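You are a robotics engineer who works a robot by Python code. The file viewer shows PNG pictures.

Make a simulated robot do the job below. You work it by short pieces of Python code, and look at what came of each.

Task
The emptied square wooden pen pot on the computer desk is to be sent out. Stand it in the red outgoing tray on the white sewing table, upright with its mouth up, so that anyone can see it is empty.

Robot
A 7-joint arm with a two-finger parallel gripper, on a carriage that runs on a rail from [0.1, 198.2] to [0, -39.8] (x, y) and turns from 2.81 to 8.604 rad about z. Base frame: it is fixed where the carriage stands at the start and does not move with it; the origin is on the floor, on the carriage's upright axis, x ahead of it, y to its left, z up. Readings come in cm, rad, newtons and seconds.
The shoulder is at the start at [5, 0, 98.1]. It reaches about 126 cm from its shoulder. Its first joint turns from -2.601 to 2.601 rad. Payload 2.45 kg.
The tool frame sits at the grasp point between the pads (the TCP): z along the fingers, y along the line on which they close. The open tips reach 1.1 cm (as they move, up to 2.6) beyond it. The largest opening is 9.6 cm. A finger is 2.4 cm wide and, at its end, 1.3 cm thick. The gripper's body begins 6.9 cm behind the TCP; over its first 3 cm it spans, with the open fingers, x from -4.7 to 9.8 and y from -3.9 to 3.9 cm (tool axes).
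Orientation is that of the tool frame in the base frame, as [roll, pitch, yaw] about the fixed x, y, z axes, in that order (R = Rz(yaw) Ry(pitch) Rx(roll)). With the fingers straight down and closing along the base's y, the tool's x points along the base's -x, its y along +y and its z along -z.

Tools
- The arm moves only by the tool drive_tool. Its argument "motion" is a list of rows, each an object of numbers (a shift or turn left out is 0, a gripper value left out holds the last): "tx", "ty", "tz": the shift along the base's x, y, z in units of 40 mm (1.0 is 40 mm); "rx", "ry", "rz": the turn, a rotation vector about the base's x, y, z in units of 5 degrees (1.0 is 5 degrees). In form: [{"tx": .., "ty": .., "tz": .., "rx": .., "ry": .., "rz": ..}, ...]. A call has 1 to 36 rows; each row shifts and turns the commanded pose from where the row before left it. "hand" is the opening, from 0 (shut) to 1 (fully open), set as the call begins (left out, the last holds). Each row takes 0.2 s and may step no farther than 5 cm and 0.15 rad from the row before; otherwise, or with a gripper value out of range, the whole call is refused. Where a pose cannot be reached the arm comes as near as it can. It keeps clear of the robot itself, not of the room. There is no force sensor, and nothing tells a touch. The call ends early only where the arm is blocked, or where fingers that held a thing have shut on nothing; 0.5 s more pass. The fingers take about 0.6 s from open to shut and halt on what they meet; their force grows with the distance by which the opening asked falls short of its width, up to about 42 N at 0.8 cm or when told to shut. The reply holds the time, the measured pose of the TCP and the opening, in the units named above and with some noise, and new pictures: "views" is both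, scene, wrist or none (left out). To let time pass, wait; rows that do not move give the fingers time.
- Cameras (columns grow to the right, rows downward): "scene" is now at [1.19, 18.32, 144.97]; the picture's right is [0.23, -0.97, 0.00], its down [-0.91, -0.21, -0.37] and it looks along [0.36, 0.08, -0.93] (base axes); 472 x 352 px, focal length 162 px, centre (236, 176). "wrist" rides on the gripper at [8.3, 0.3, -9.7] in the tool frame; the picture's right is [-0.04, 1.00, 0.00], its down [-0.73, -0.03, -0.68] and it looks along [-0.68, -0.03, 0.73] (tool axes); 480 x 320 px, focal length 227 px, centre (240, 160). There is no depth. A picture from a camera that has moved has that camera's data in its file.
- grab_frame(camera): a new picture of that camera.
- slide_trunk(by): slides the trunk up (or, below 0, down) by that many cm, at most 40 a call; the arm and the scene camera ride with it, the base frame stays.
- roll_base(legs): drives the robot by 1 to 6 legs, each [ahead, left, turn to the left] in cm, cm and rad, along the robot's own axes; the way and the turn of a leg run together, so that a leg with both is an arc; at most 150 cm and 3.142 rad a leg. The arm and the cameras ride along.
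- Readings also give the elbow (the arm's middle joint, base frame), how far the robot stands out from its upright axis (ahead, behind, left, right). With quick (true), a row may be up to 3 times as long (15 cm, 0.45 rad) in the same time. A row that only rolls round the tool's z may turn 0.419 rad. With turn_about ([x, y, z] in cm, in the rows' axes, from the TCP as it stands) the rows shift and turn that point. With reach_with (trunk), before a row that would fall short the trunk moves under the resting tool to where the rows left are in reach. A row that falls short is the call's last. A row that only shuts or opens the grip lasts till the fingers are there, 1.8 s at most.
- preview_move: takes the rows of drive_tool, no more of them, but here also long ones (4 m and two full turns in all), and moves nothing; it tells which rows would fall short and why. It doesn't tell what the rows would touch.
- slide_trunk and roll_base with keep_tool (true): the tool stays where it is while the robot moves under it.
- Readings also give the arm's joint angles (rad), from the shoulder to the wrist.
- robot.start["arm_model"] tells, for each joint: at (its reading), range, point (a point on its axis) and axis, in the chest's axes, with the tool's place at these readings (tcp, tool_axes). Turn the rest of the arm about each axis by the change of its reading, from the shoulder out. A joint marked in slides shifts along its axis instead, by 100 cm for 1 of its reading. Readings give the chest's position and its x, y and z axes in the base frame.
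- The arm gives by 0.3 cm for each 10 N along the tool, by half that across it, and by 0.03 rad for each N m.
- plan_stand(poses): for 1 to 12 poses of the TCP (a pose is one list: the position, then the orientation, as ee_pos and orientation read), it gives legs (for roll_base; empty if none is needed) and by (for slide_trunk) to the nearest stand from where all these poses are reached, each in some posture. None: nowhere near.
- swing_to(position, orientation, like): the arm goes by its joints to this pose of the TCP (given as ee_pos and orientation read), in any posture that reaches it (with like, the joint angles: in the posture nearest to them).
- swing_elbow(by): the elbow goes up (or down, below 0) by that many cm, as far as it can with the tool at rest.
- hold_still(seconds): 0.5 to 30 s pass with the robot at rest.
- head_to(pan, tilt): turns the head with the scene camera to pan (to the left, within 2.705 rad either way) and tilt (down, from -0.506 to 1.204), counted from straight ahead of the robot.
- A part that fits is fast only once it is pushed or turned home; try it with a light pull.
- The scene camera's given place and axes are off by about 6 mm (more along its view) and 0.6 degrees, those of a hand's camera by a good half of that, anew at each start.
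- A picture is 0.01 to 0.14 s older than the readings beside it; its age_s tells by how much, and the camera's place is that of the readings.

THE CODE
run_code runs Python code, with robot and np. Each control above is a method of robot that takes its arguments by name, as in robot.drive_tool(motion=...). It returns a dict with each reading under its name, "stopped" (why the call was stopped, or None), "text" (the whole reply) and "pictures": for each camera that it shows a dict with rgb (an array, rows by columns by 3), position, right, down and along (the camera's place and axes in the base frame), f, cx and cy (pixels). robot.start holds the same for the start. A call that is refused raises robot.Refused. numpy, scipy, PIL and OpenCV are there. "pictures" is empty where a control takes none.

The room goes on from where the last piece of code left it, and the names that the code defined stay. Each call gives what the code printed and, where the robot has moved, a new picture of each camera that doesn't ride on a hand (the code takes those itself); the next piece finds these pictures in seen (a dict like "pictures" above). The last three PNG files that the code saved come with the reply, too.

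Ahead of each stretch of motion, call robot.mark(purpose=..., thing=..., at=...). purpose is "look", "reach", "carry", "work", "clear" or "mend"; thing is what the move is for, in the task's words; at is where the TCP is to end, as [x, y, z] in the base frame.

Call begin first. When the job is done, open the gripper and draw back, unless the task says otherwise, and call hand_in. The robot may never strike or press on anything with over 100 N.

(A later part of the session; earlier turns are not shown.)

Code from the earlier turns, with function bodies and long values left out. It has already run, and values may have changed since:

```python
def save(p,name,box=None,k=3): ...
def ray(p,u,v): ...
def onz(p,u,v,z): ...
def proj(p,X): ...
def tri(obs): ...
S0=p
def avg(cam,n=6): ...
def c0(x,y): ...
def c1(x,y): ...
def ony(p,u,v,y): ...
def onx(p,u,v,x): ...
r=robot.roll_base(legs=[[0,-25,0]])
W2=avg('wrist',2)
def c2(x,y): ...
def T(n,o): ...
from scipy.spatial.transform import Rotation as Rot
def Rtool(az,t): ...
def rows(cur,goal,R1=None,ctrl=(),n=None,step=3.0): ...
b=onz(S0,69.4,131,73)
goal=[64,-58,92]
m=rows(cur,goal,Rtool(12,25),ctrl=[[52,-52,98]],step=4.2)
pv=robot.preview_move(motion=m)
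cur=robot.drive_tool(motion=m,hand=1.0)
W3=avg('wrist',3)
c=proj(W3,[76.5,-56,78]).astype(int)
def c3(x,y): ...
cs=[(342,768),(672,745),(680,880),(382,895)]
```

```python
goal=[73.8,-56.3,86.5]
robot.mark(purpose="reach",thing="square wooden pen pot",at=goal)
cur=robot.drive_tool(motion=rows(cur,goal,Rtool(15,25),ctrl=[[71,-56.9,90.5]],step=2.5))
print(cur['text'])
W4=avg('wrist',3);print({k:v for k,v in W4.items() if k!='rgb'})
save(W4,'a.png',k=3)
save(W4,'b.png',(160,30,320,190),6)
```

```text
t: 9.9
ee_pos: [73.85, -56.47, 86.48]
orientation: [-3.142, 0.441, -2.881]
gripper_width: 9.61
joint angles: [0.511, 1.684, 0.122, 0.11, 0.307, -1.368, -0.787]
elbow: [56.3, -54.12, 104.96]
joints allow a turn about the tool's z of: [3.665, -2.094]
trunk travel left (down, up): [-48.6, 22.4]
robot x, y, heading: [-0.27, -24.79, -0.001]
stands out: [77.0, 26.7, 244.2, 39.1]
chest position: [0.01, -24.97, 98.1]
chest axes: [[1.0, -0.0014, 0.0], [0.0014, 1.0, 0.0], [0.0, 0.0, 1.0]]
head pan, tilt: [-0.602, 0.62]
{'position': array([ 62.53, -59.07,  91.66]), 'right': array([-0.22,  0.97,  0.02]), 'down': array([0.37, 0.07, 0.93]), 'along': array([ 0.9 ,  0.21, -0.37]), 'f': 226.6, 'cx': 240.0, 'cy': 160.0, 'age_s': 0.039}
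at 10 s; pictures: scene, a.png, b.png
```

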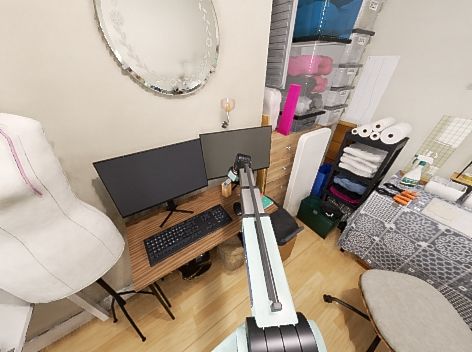

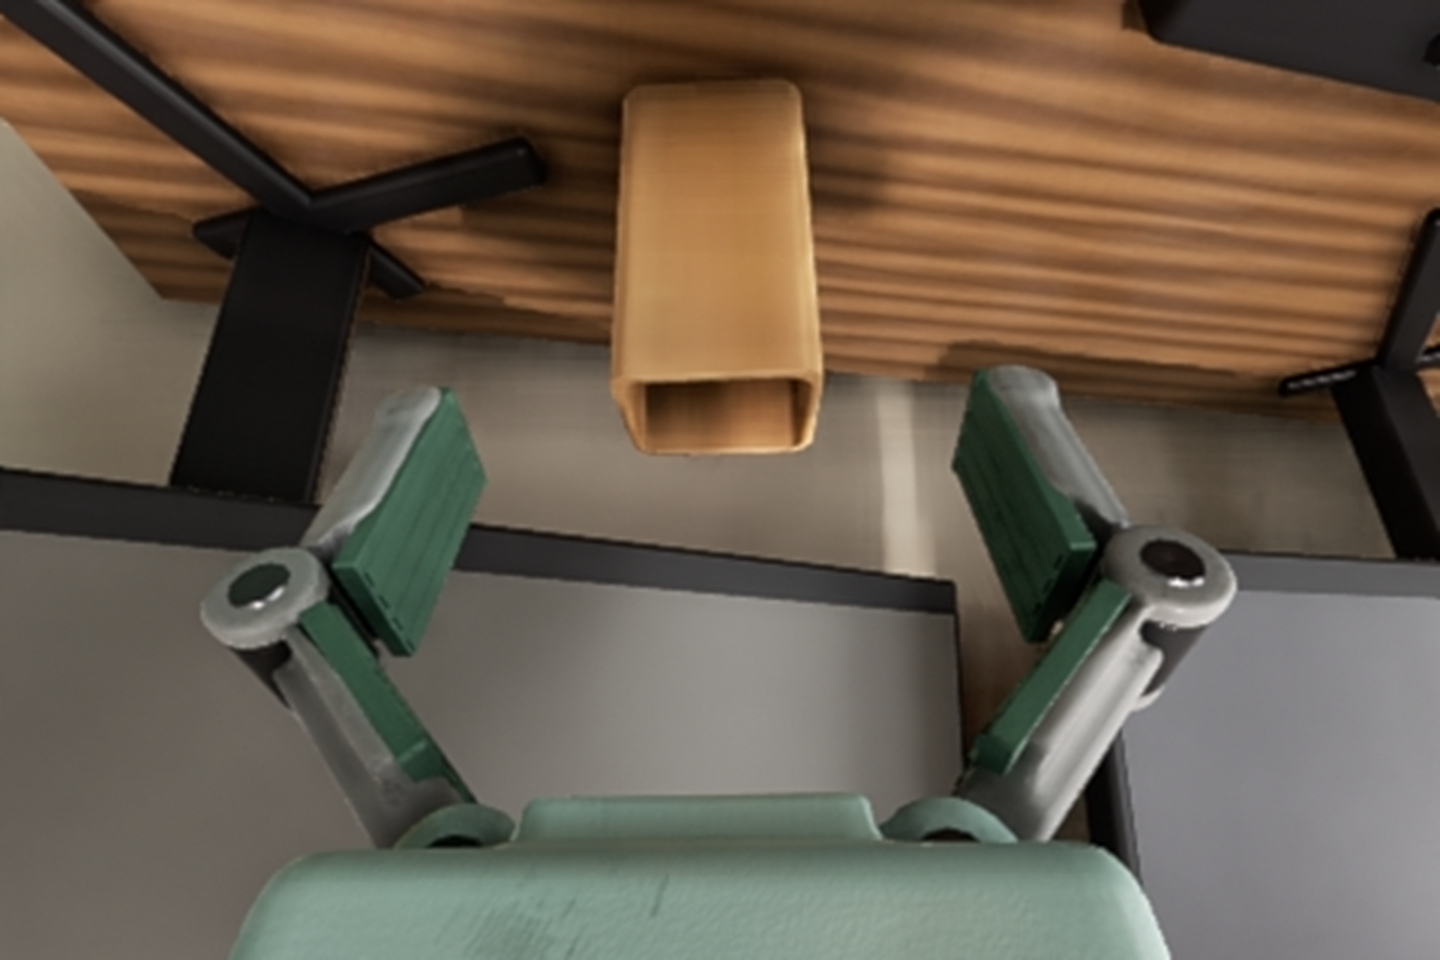

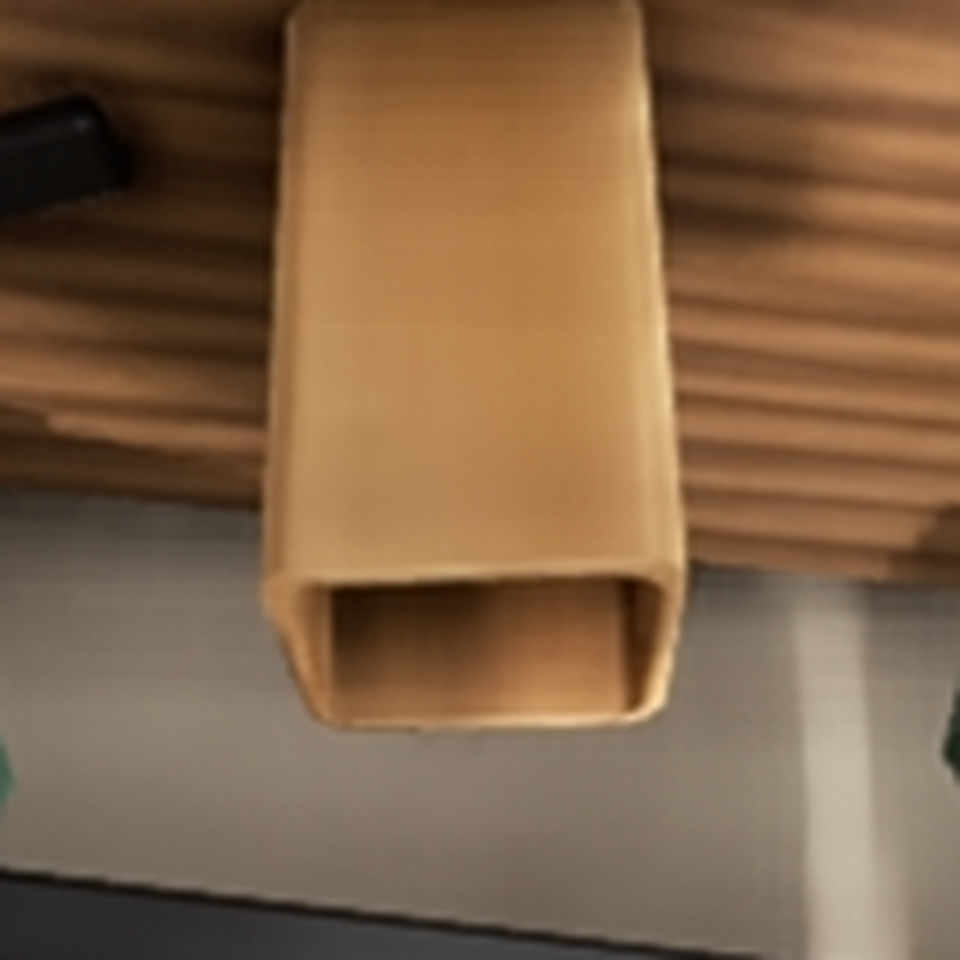

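```python
from scipy.optimize import least_squares
def c4(x,y): return (W4,160+x/6,30+y/6)
cs4=[(256,575),(694,556),(664,724),(314,734)]
obs=[(c3(*xy),k) for k,xy in enumerate(cs)]+[(c3(500,272),4)]+[(c4(*xy),k) for k,xy in enumerate(cs4)]+[((W4,711/3,81/3),4)]
def pts(q):
    x,y,zt,zb,w,a=q[:6];f=np.array([np.cos(a),np.sin(a),0]);l=np.array([-np.sin(a),np.cos(a),0]);c=np.array([x,y,zt]);h=w/2
    return [c-h*f-h*l,c-h*f+h*l,c+h*f+h*l,c+h*f-h*l,np.array([x,y,zb])-h*f]
def res(q):
    P=pts(q);return np.r_[np.concatenate([proj(o[0],P[k])+q[6:8]-o[1:] for o,k in obs]),q[6:8]/3]
f=least_squares(res,[78,-55,83,73,5,0.26,0,0]);print(f.x,np.degrees(f.x[5]),f.fun)
T('base',[c3(500,272),(W4,711/3,81/3)])
T('foot',[(W3,598/3,240/3),(W4,522/3,138/3)])
T('mon2 BL',[(W3,894/3,546/3),(W4,957/3,615/3)])
T('desk BR',[(W3,345/3,341/3),(W4,162/3,298/3)])
```

```text
[ 77.89 -55.55  83.76  74.6    4.93   0.26   1.82  -1.57] 14.855390018488498 [-0.42 -1.21 -0.23 -0.7  -0.8   0.56  0.97  0.5  -0.35 -0.24 -0.13 -0.99
 -0.11 -0.24 -0.89  1.16  1.21  1.16  0.55  0.16  0.61 -0.52]
base [ 75.69 -55.94  74.14] [-0.7 -0.1  1.   0.3]
foot [ 77.72 -61.08  75.18] [-0.5  0.3  0.8 -0.4]
mon2 BL [ 85.31 -44.71  86.96] [-0.1  0.2  0.2 -0.3]
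desk BR [ 89.18 -75.46  74.47] [-0. -0. -0.  0.]
at 10 s; pictures: none, as the robot has not moved
```

```python
E=np.array([onz(W4,u/3,v/3,86.96) for u,v in [(957,615),(700,592),(460,571),(0,530)]]);print(E)
d=E[-1]-E[0];nrm=np.array([d[1],-d[0],0]);nrm/=np.linalg.norm(nrm);print(nrm)
G=np.array([77.7,-55.5,81.0])
for t in (25,30,33):
    R=Rtool(15,t)
    print(t,[round((G+R.apply(q)-E[0])@nrm,2) for q in [(-4.7,-3.9,-6.9),(-4.7,3.9,-6.9),(-1.9,-7,-4)]],R.apply([9.8,0,-6.9]),R.apply([9.8,0,-9.9]))
```

```text
[[ 85.46 -44.65  86.96]
 [ 83.07 -54.96  86.96]
 [ 81.53 -61.86  86.96]
 [ 79.43 -70.91  86.96]]
[-0.97  0.22  0.  ]
25 [np.float64(2.12), np.float64(5.78), np.float64(1.83)] [-11.4   -3.05   2.11] [-12.62  -3.38   4.83]
30 [np.float64(2.76), np.float64(6.42), np.float64(2.17)] [-11.53  -3.09   1.08] [-12.98  -3.48   3.67]
33 [np.float64(3.15), np.float64(6.8), np.float64(2.38)] [-11.57  -3.1    0.45] [-13.15  -3.52   2.97]
at 10 s; pictures: none, as the robot has not moved
```

```python
robot.mark(purpose="reach",thing="square wooden pen pot",at=G.tolist())
cur=robot.drive_tool(motion=rows(cur,G,Rtool(15,28),step=1.8),hand=0.85)
print(cur['ee_pos'],cur['orientation'],cur['gripper_width'],cur['stopped'])
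W5=avg('wrist',2);save(W5,'a.png',k=2)
if cur['stopped'] is None and np.linalg.norm(np.array(cur['ee_pos'])-G)<0.6:
    cur=robot.drive_tool(motion=[{}],hand=0.38)
    print(cur['text'])
    W6=avg('wrist',3);save(W6,'b.png',k=2)
    grasp=cur
```

```text
[77.65, -55.34, 81.07] [-3.141, 0.485, -2.882] 8.2 None
t: 12.3
ee_pos: [77.63, -55.34, 81.09]
orientation: [-3.141, 0.485, -2.882]
gripper_width: 5.01
joint angles: [0.482, 1.6, 0.131, 0.12, 0.34, -1.248, -0.794]
elbow: [59.04, -53.35, 100.2]
joints allow a turn about the tool's z of: [3.665, -2.094]
trunk travel left (down, up): [-48.6, 22.4]
robot x, y, heading: [-0.28, -24.79, -0.001]
stands out: [80.9, 26.7, 244.2, 38.4]
chest position: [0.0, -24.97, 98.1]
chest axes: [[1.0, -0.0014, 0.0001], [0.0014, 1.0, 0.0], [-0.0001, 0.0, 1.0]]
head pan, tilt: [-0.602, 0.62]
at 12 s; pictures: scene, a.png, b.png
```

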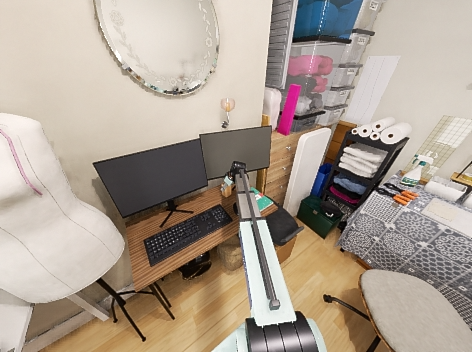

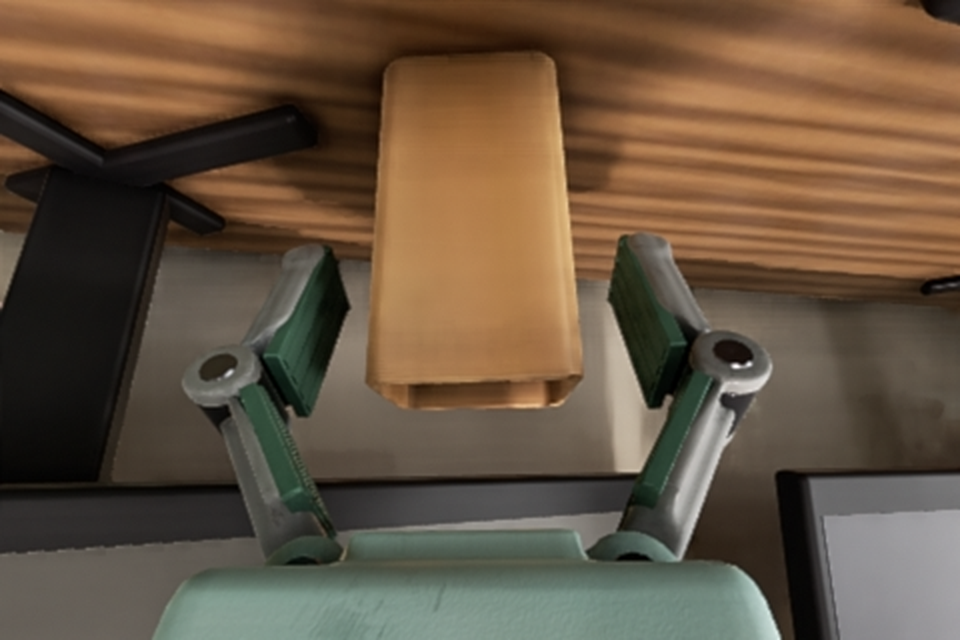

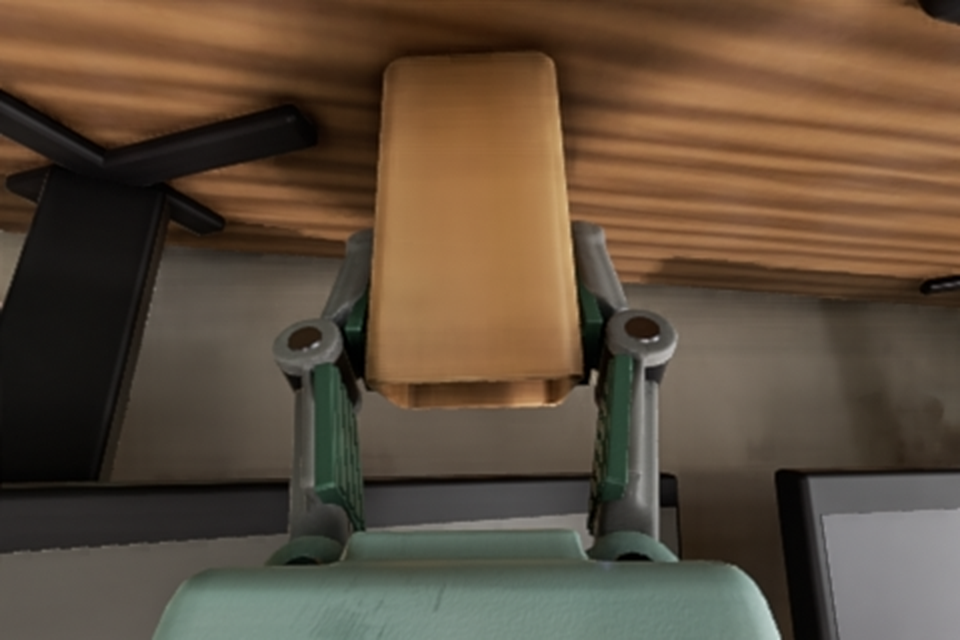

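```python
print('base',tri([c3(500,272),(W4,711/3,81/3),(W5,468/2,54/2)]))
print('machine',onz(S0,285/3,345/3,74),onz(S0,495/3,392/3,74),onz(S0,195/3,200/3,100),onz(S0,425/3,255/3,100))
goal=[38,-65,98]
m=rows(cur,goal,Rtool(0,27.8),ctrl=[[72.5,-56.7,91.5],[62,-59,98]],step=3.2)
pv=robot.preview_move(motion=m);print(len(m),pv['text'])
if 'every row' in pv['text']:
    robot.mark(purpose="carry",thing="square wooden pen pot",at=goal)
    cur=robot.drive_tool(motion=m)
    print(cur['text'])
    W7=avg('wrist',2);save(W7,'a.png',k=2)
```

```text
base (array([ 75.81, -55.95,  74.04]), [array([-0.87, -0.01]), array([0.62, 0.75]), array([ 1.06, -0.93])])
machine [ 46.04 108.59  74.  ] [44.98 66.97 74.  ] [ 49.16 100.61 100.  ] [ 46.69  65.89 100.  ]
19 every row is in reach
t: 16.6
ee_pos: [38.2, -65.18, 97.89]
orientation: [-3.14, 0.487, -3.14]
gripper_width: 5.01
joint angles: [1.049, 1.958, 0.024, 0.016, 0.421, -1.689, -0.944]
elbow: [23.06, -57.17, 113.46]
joints allow a turn about the tool's z of: [3.84, -1.92]
trunk travel left (down, up): [-48.6, 22.4]
robot x, y, heading: [-0.28, -24.79, -0.001]
stands out: [40.4, 26.7, 244.2, 45.3]
chest position: [0.01, -24.97, 98.1]
chest axes: [[1.0, -0.0014, 0.0], [0.0014, 1.0, 0.0], [0.0, 0.0, 1.0]]
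head pan, tilt: [-0.602, 0.62]
at 17 s; pictures: scene, a.png
```

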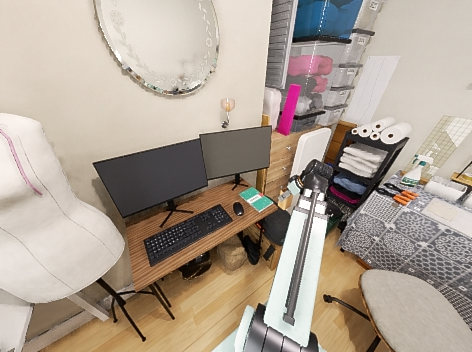

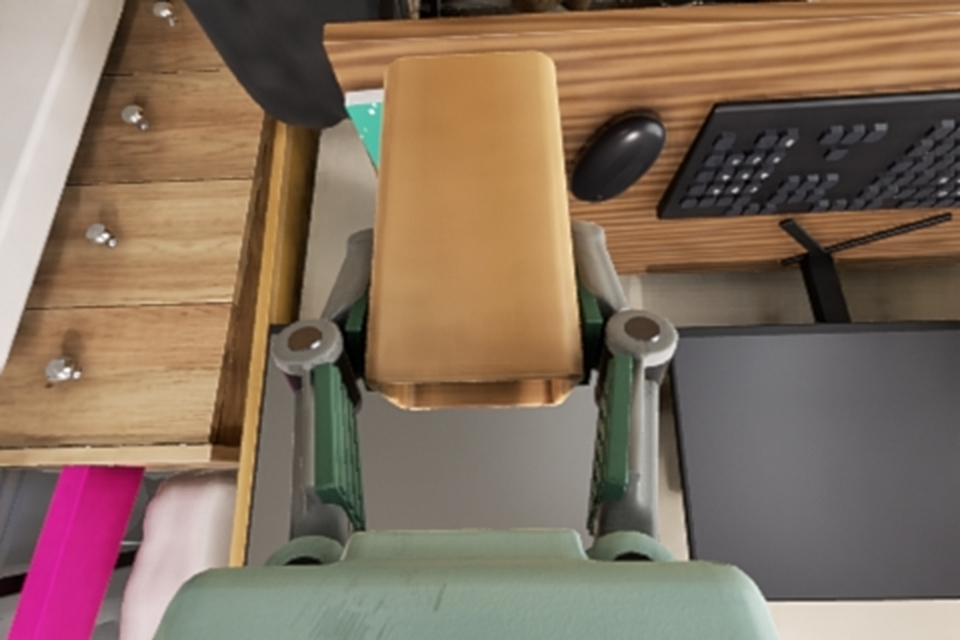

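```python
robot.mark(purpose="carry",thing="square wooden pen pot",at=[38.2,60,97.9])
cur=robot.roll_base(legs=[[0,125,0]])
print(cur['text'])
S3=avg('scene');W8=avg('wrist',2)
save(S3,'a.png');save(W8,'b.png',k=2)
```

```text
t: 23.0
ee_pos: [38.55, 59.03, 97.91]
orientation: [3.141, 0.484, -3.135]
gripper_width: 5.01
joint angles: [1.047, 1.958, 0.024, 0.016, 0.419, -1.689, -0.944]
elbow: [23.63, 66.63, 113.3]
trunk travel left (down, up): [-48.6, 22.4]
robot x, y, heading: [0.05, 98.63, -0.0]
stands out: [40.4, 26.7, 120.3, 159.8]
chest position: [0.11, 99.01, 98.14]
chest axes: [[1.0, 0.003, 0.0001], [-0.003, 1.0, 0.0], [-0.0001, 0.0, 1.0]]
head pan, tilt: [-0.602, 0.62]
at 23 s; pictures: scene, a.png, b.png
```

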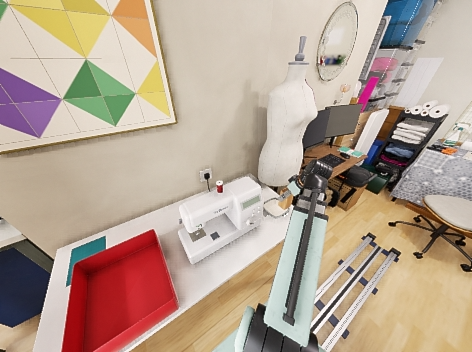

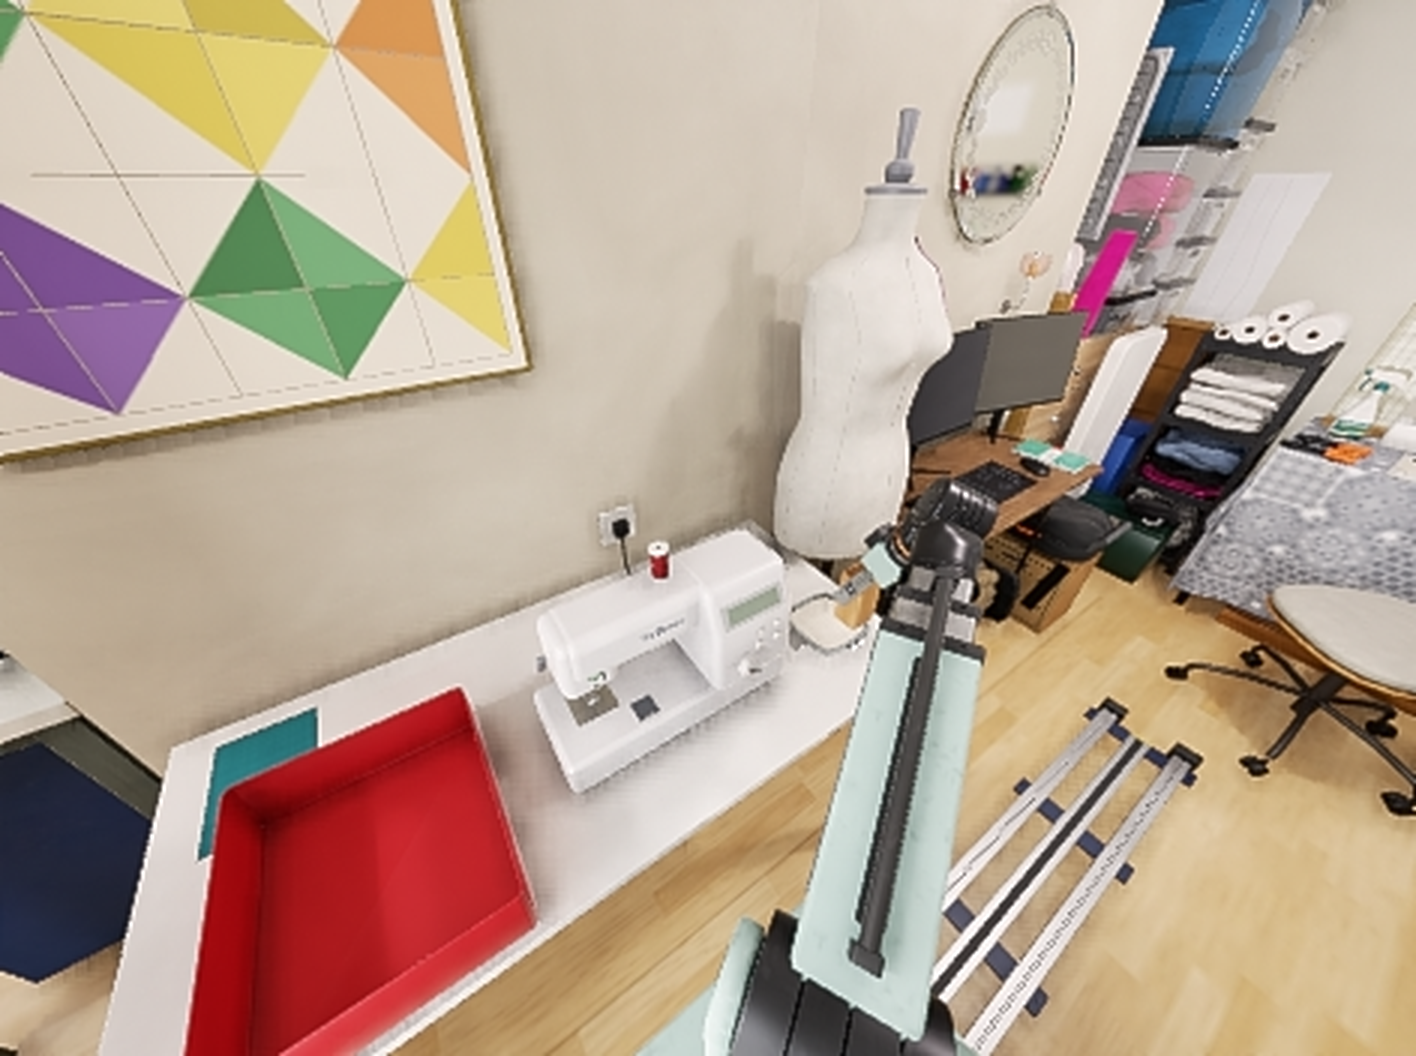

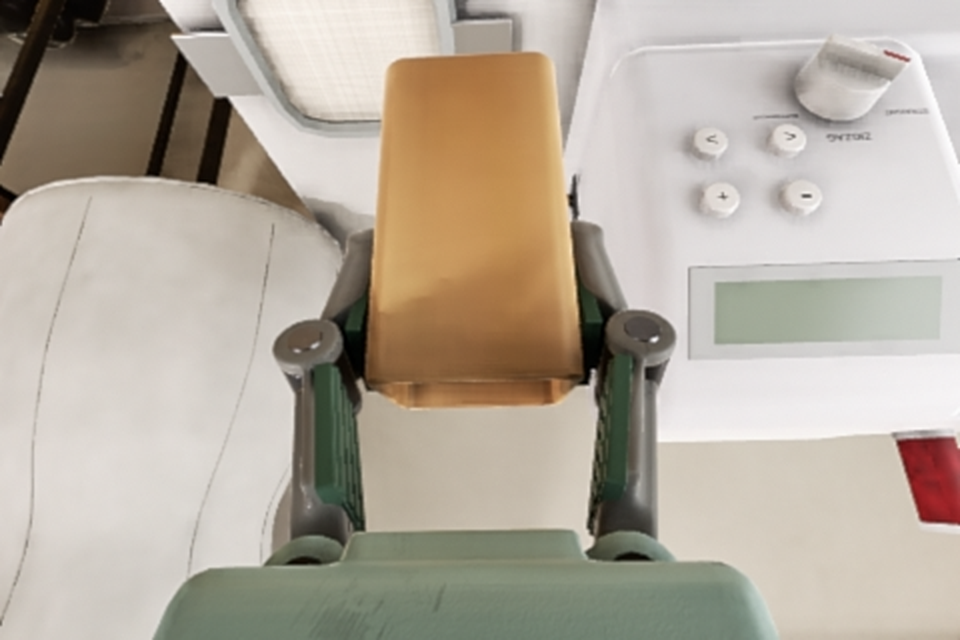

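```python
def s3(x,y): return (S3,x/3,y/3)
def s0(x,y): return (S0,x/3,y/3)
T('display TR',[s3(777,585),s0(425,277),(W8,689/2,359/2)])
T('display BR',[s3(779,602),s0(437,305),(W8,690/2,267/2)])
T('knob',[s3(757,667),s0(408,343),(W8,868/2,55/2)])
T('tray FR bottom',[s3(536,927),(S0,69.4,131)])
T('tray FR top',[s3(524,893),(S0,50.25,119.1)])
T('tray BL top',[s3(224,792),(S0,355/8,40+186/8)])
T('tray BL floor',[s3(265,822),(S0,492/8,40+315/8)])
T('machine FL',[s3(578,795),(S0,790/8,40+618/8)])
```

```text
display TR [45.92 67.99 96.9 ] [ 0.1 -1.9 -1.5  0.1 -1.2 -9.9]
display BR [45.08 68.04 93.16] [-0.2 -1.  -1.6 -0.3 -4.5 -6.4]
knob [41.74 75.33 85.82] [-0.9 -1.8 -1.3  2.5 -7.2  2.8]
tray FR bottom [ 33.07 116.91  73.17] [-0.5 -1.9 -0.3  1.2]
tray FR top [ 32.85 116.23  83.09] [-0.3 -1.2 -0.1  0.8]
tray BL top [ 67.83 146.51  81.94] [-0.2 -0.8  0.1  0.7]
tray BL floor [ 67.55 145.98  72.48] [-0.  -0.2  0.   0.2]
machine FL [ 45.06 106.35  73.34] [-0.3 -0.8 -0.1  0.7]
at 23 s; pictures: none, as the robot has not moved
```

```python
robot.mark(purpose="carry",thing="square wooden pen pot",at=[38.5,131.5,97.9])
cur=robot.roll_base(legs=[[0,73,0]])
print(cur['text'])
S4=avg('scene');W9=avg('wrist',4)
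save(S4,'a.png');save(W9,'b.png',k=3)
c=proj(S4,[51,131,78]).astype(int);print(c)
save(S4,'c.png',(c[0]-60,c[1]-60,c[0]+60,c[1]+60),8)
```

```text
t: 25.6
ee_pos: [38.46, 69.98, 97.99]
orientation: [-3.14, 0.484, -3.135]
gripper_width: 3.57
joint angles: [1.047, 1.958, 0.024, 0.016, 0.419, -1.691, -0.944]
elbow: [23.53, 77.92, 113.15]
trunk travel left (down, up): [-48.6, 22.4]
robot x, y, heading: [-0.19, 109.94, 0.005]
stands out: [40.5, 26.7, 109.3, 170.8]
chest position: [-0.02, 109.89, 98.16]
chest axes: [[1.0, 0.003, 0.0], [-0.003, 1.0, -0.0001], [0.0, 0.0001, 1.0]]
head pan, tilt: [-0.602, 0.62]
stopped in leg 1: the held thing left the tool; the commanded pose is now the measured one
[155 265]
at 26 s; pictures: scene, a.png, b.png, c.png
```

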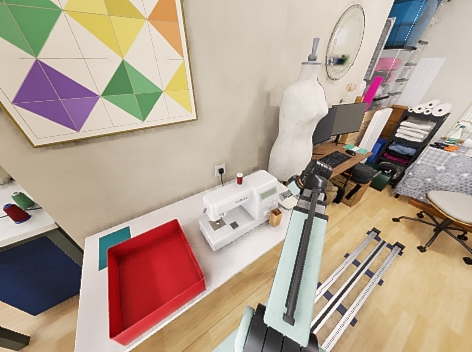

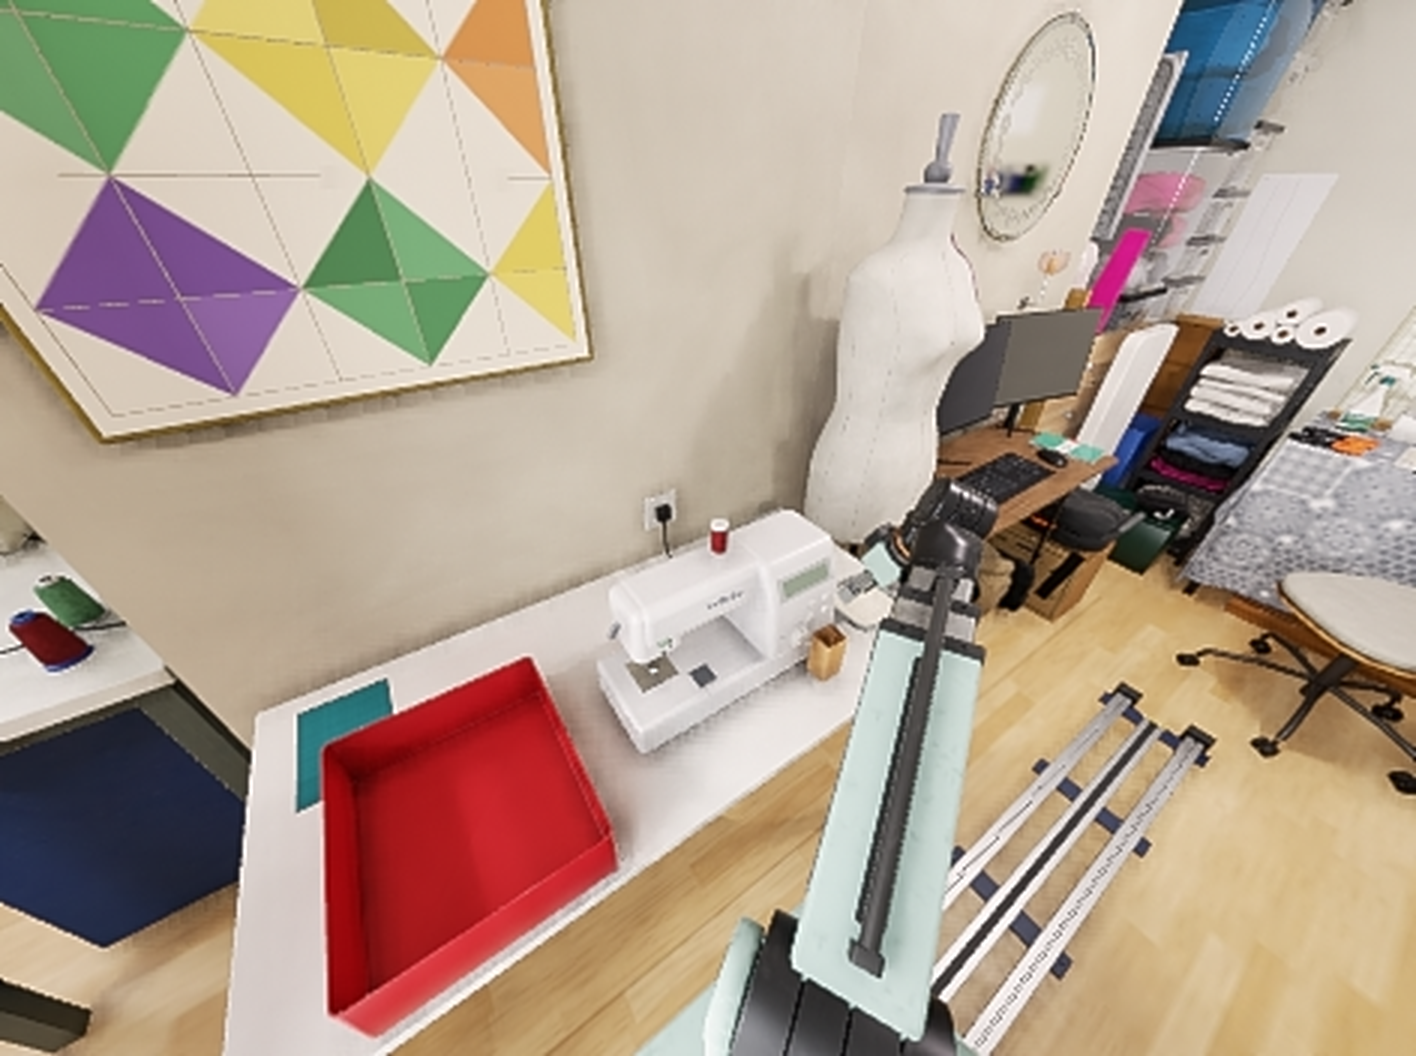

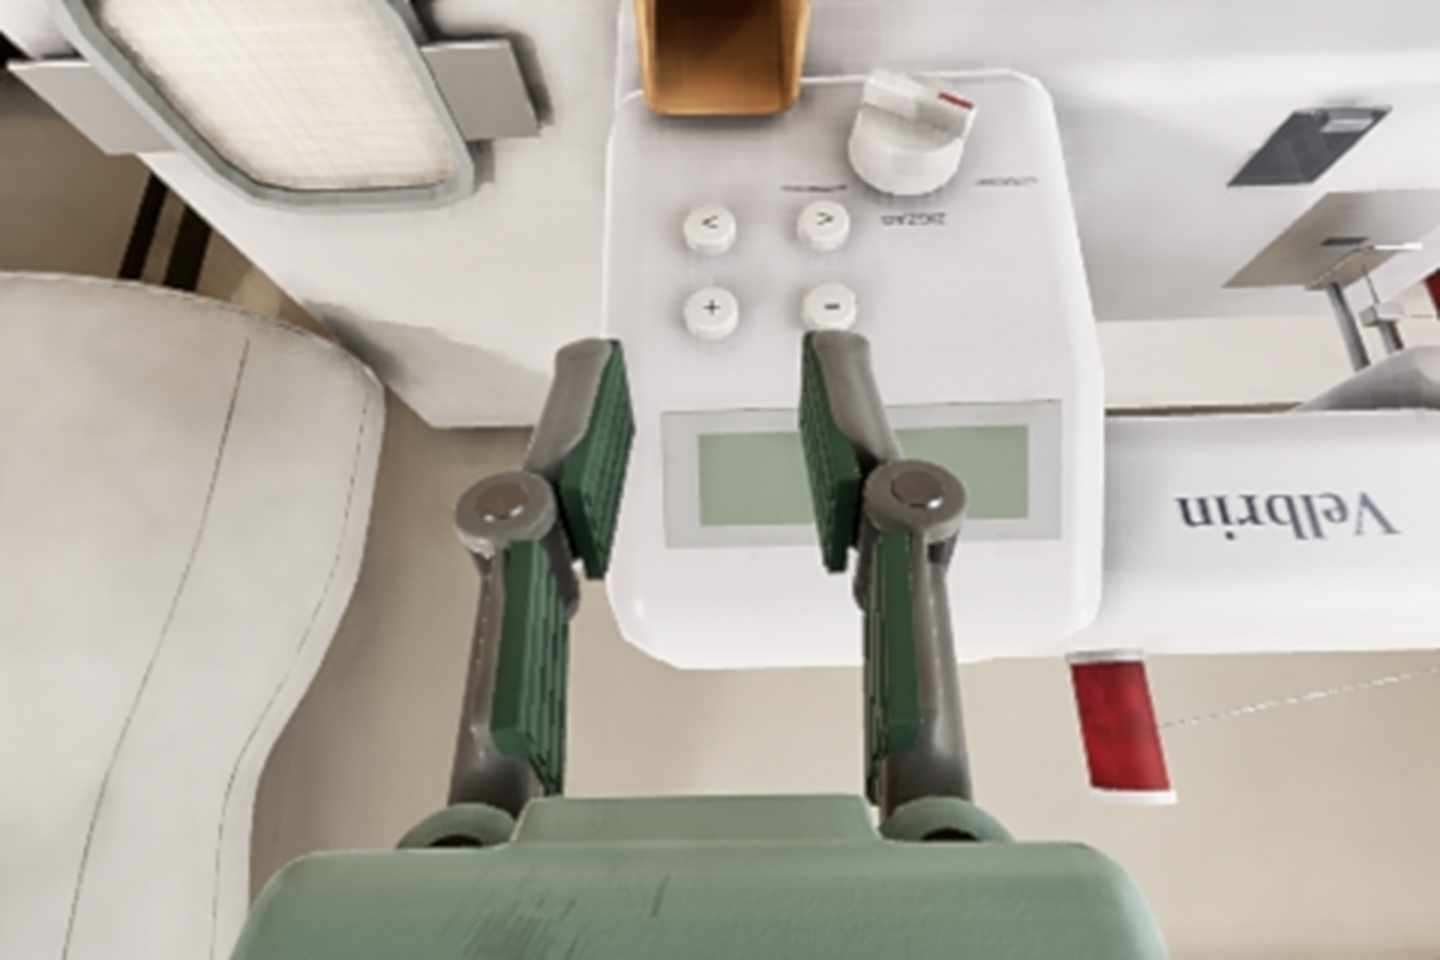

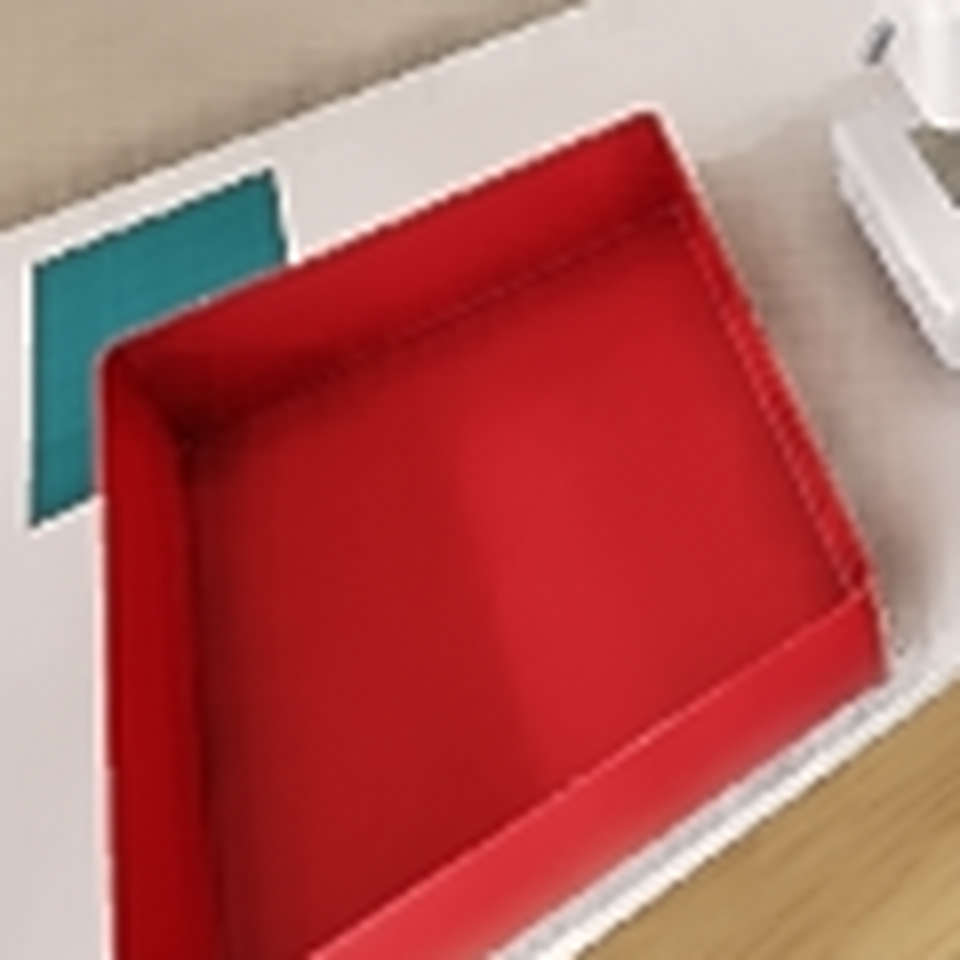

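```python
def w8(x,y): return (W8,x/2,y/2)
def w9(x,y): return (W9,x/3,y/3)
def s4(x,y): return (S4,x/3,y/3)
T('disp',[w8(689,359),w9(667,548)])
T('disp',[w8(690,267),w9(663,412)])
T('btn +',[w8(722,197),w9(711,308)])
T('btn -',[w8(806,196),w9(832,306)])
T('btn <',[w8(712,139),w9(710,222)])
T('knob red',[w8(897,56),w9(956,101)])
T('hoop tab',[w8(173,35),w9(9,63)])
T('hoop tab2',[w8(512,20),w9(508,40)])
print('machine FL',onz(*s3(578,795),73.5),onz(*s4(645,756),73.5))
S4=avg('scene');W9b=avg('wrist',4)
print(np.abs(W9b['rgb']-W9['rgb'])[:45,205:275].mean())
save(S4,'a.png',(240,180,320,250),12)
save(W9b,'b.png',(190,0,360,120),7)
save(W8,'c.png',(310,0,480,120),7)
```

```text
disp [46.42 68.17 97.65] [-0.  -0.2 -0.   0.2]
disp [44.79 68.19 93.94] [ 0. -0. -0.  0.]
btn + [43.82 69.68 91.07] [ 0.  0. -0. -0.]
btn - [43.71 73.2  91.22] [ 0.  -0.1 -0.   0.1]
btn < [43.61 69.69 88.13] [-0.   0.2 -0.  -0.2]
knob red [41.39 76.77 86.1 ] [-0.1  0.4  0.  -0.4]
hoop tab [47.36 39.55 75.3 ] [ 0.1  0.2 -0.1 -0.2]
hoop tab2 [47.09 61.26 75.52] [ 0.  -0.1 -0.   0. ]
machine FL [ 44.55 106.39  73.5 ] [ 44.24 106.12  73.5 ]
1.9526190476190477
at 26 s; pictures: a.png, b.png, c.png
```

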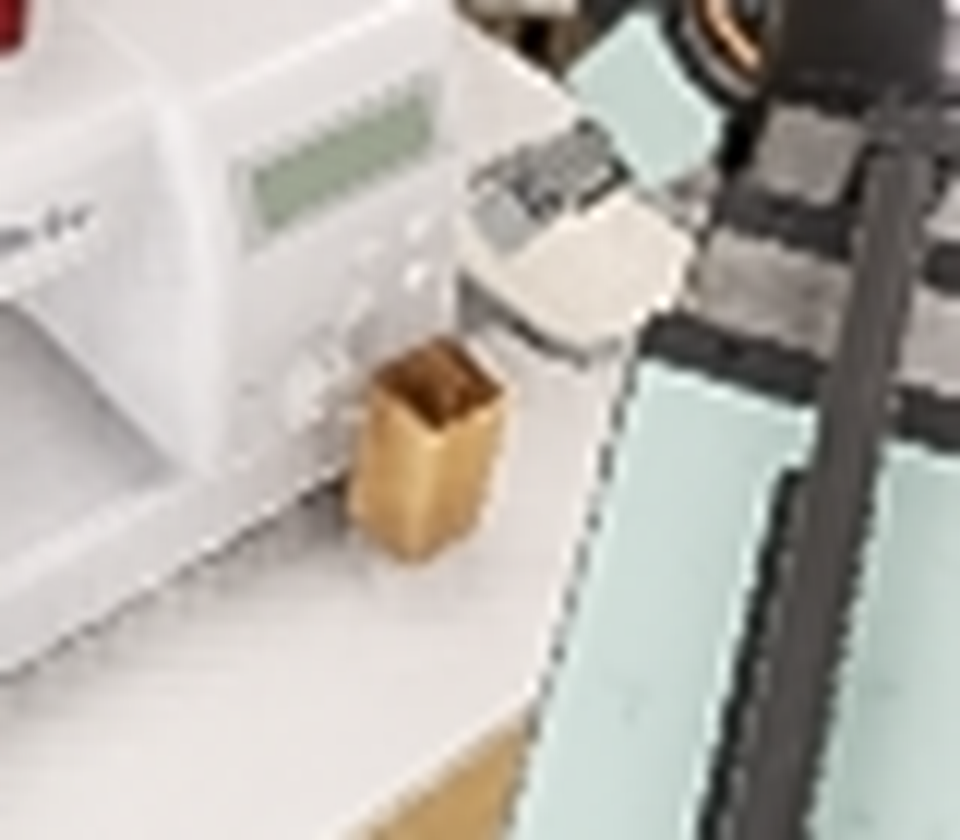

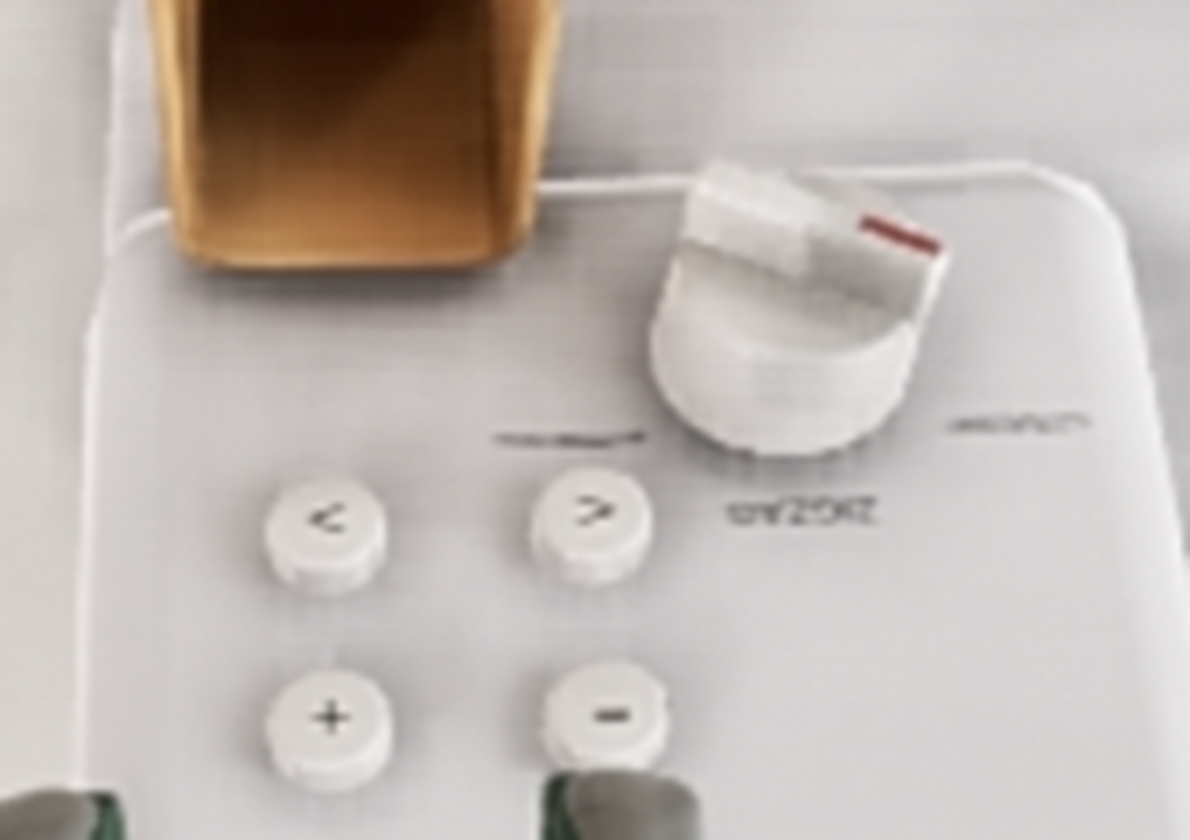

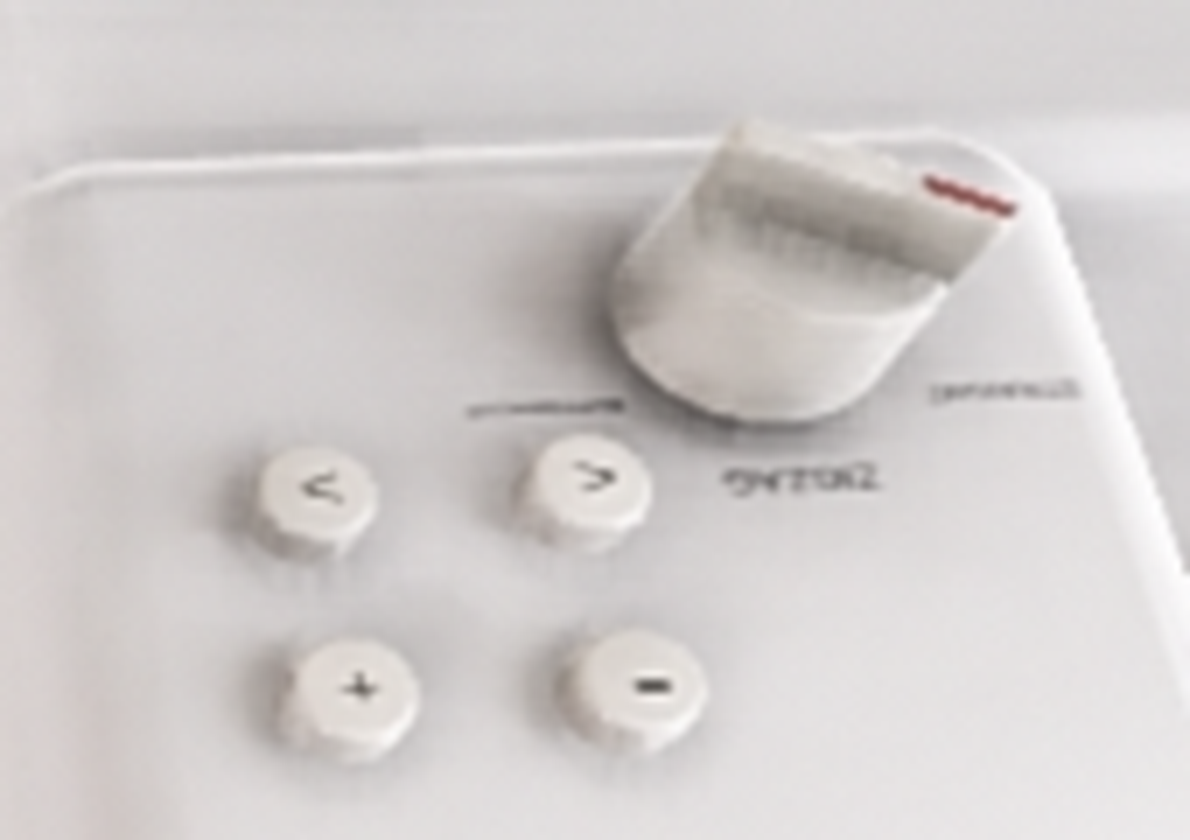

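```python
def c9(x,y): return (W9b,190+x/7,y/7)
def c44(x,y): return (S4,240+x/12,180+y/12)
for z in (82,83,84):
    print(z,[onz(*c9(*xy),z)[:2] for xy in [(148,0),(176,235),(360,270),(535,225),(564,0)]])
    print('  ',[onz(*c44(*xy),z)[:2] for xy in [(365,383),(445,330),(512,392),(436,440)]])
T('far right',[c9(180,270),c44(445,330)])
T('far left',[c9(530,266),c44(365,383)])
print(onz(*c44(412,570),73.5))
```

```text
82 [array([41.09, 67.57]), array([44.62, 67.47]), array([45.37, 70.21]), array([44.68, 72.85]), array([41.31, 72.95])]
   [array([42.74, 72.02]), array([43.01, 66.61]), array([38.6 , 66.89]), array([38.57, 71.76])]
83 [array([40.39, 67.7 ]), array([43.74, 67.6 ]), array([44.45, 70.21]), array([43.8 , 72.72]), array([40.6 , 72.82])]
   [array([42.16, 72.76]), array([42.42, 67.43]), array([38.08, 67.71]), array([38.04, 72.51])]
84 [array([39.68, 67.83]), array([42.87, 67.74]), array([43.54, 70.21]), array([42.92, 72.59]), array([39.88, 72.69])]
   [array([41.57, 73.5 ]), array([41.83, 68.25]), array([37.55, 68.52]), array([37.52, 73.25])]
far right [42.28 68.02 84.38] [ 1.6 -7.5 -0.2 -1.2]
far left [42.59 72.76 83.86] [  2.7 -10.1  -0.4  -1.6]
[38.18 72.01 73.5 ]
at 26 s; pictures: none, as the robot has not moved
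```

```python
offs=[]
for X,xy in [([43.82,69.68,91.07],(415,228)),([43.61,69.69,88.13],(414,275)),([43.71,73.2,91.22],(368,250))]:
    o=proj(S4,X)-c44(*xy)[1:];offs.append(o);print(o)
for a,b,xy in [((715,343),(702,526),(434,70)),((714,283),(699,435),(440,140)),((941,278),(1028,425),(268,236)),((938,339),(1028,518),(248,168))]:
    X=T('green',[w8(*a),w9(*b)]);o=proj(S4,X)-c44(*xy)[1:];offs.append(o);print(o)
o=np.mean(offs,0);print(o)
def c4c(x,y): return (S4,240+x/12+o[0],180+y/12+o[1])
T('far right',[c9(180,270),c4c(445,330)])
T('far left',[c9(530,266),c4c(365,383)])
for z in (83,83.5,84): print(z,[onz(*c4c(*xy),z)[:2] for xy in [(365,383),(445,330),(512,392),(436,440),(438,384)]])
for z in (73,74):print('machine bottom',onz(*c4c(330,490),z),onz(*c4c(20,675),z),onz(*c4c(412,570),z))
print('ledge',onx(*c9(600,187),44.8))
```

```text
[-0.25 -2.12]
[-0.65 -1.74]
[-1.05 -1.4 ]
green [46.02 69.24 97.08] [ 0.   0.1 -0.  -0.1]
[-2.7  -0.36]
green [45.06 69.22 94.6 ] [ 0.  -0.2 -0.   0.2]
[-2.49 -1.5 ]
green [44.78 78.68 94.74] [ 0.1 -0.7 -0.   0.7]
[-1.56 -2.35]
green [45.9  78.71 97.16] [-0.  -0.4  0.   0.4]
[-1.03 -1.62]
[-1.39 -1.58]
far right [43.37 67.76 83.84] [ 0.3 -1.8 -0.1 -0.3]
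far left [43.51 72.71 83.54] [ 1.1 -4.3 -0.2 -0.7]
83 [array([43.41, 72.58]), array([43.71, 67.2 ]), array([39.28, 67.48]), array([39.21, 72.33]), array([41.5 , 69.89])]
83.5 [array([43.11, 72.95]), array([43.41, 67.61]), array([39.01, 67.89]), array([38.94, 72.71]), array([41.21, 70.28])]
84 [array([42.8 , 73.32]), array([43.1 , 68.02]), array([38.74, 68.3 ]), array([38.67, 73.08]), array([40.92, 70.67])]
machine bottom [45.31 71.5  73.  ] [45.43 90.15 73.  ] [39.62 71.56 73.  ]
machine bottom [44.76 72.16 74.  ] [44.88 90.57 74.  ] [39.14 72.22 74.  ]
ledge [44.8  73.9  81.15]
at 26 s; pictures: none, as the robot has not moved
```

```python
goal=[35.8,70.2,85.3]
robot.mark(purpose="mend",thing="square wooden pen pot",at=goal)
cur=robot.roll_base(legs=[[0,8,0]],keep_tool=True)
print(cur['text'])
m=rows(cur,goal,Rtool(0,40),ctrl=[[34.5,70.2,90]],step=2.5)
pv=robot.preview_move(motion=m);print(len(m),pv['text'])
if cur['stopped'] is None and 'every row' in pv['text']:
    cur=robot.drive_tool(motion=m,hand=0.76)
    print(cur['text'])
    W10=avg('wrist',4);save(W10,'a.png',k=3)
    S5=avg('scene');save(S5,'b.png',(245,170,335,250),10)
```

```text
t: 28.0
ee_pos: [38.43, 70.0, 97.99]
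orientation: [-3.14, 0.484, -3.135]
gripper_width: 3.57
joint angles: [1.124, 1.911, 0.058, 0.049, 0.436, -1.677, -1.028]
elbow: [24.07, 78.42, 113.55]
trunk travel left (down, up): [-48.6, 22.4]
robot x, y, heading: [0.02, 118.05, 0.0]
stands out: [40.4, 26.7, 101.2, 178.9]
chest position: [0.2, 118.08, 98.14]
chest axes: [[1.0, 0.003, 0.0001], [-0.003, 1.0, -0.0001], [-0.0001, 0.0001, 1.0]]
head pan, tilt: [-0.602, 0.62]
7 every row is in reach
t: 29.9
ee_pos: [35.84, 70.28, 85.23]
orientation: [-3.141, 0.702, -3.137]
gripper_width: 7.33
joint angles: [1.237, 1.641, 0.028, 0.019, 0.665, -1.414, -1.269]
elbow: [18.45, 79.49, 101.03]
joints allow a turn about the tool's z of: [4.189, -1.745]
trunk travel left (down, up): [-48.6, 22.4]
robot x, y, heading: [0.02, 118.06, 0.0]
stands out: [37.7, 26.7, 101.2, 178.9]
chest position: [0.21, 118.09, 98.14]
chest axes: [[1.0, 0.003, 0.0], [-0.003, 1.0, 0.0], [0.0, 0.0, 1.0]]
head pan, tilt: [-0.602, 0.62]
at 30 s; pictures: scene, a.png, b.png
```

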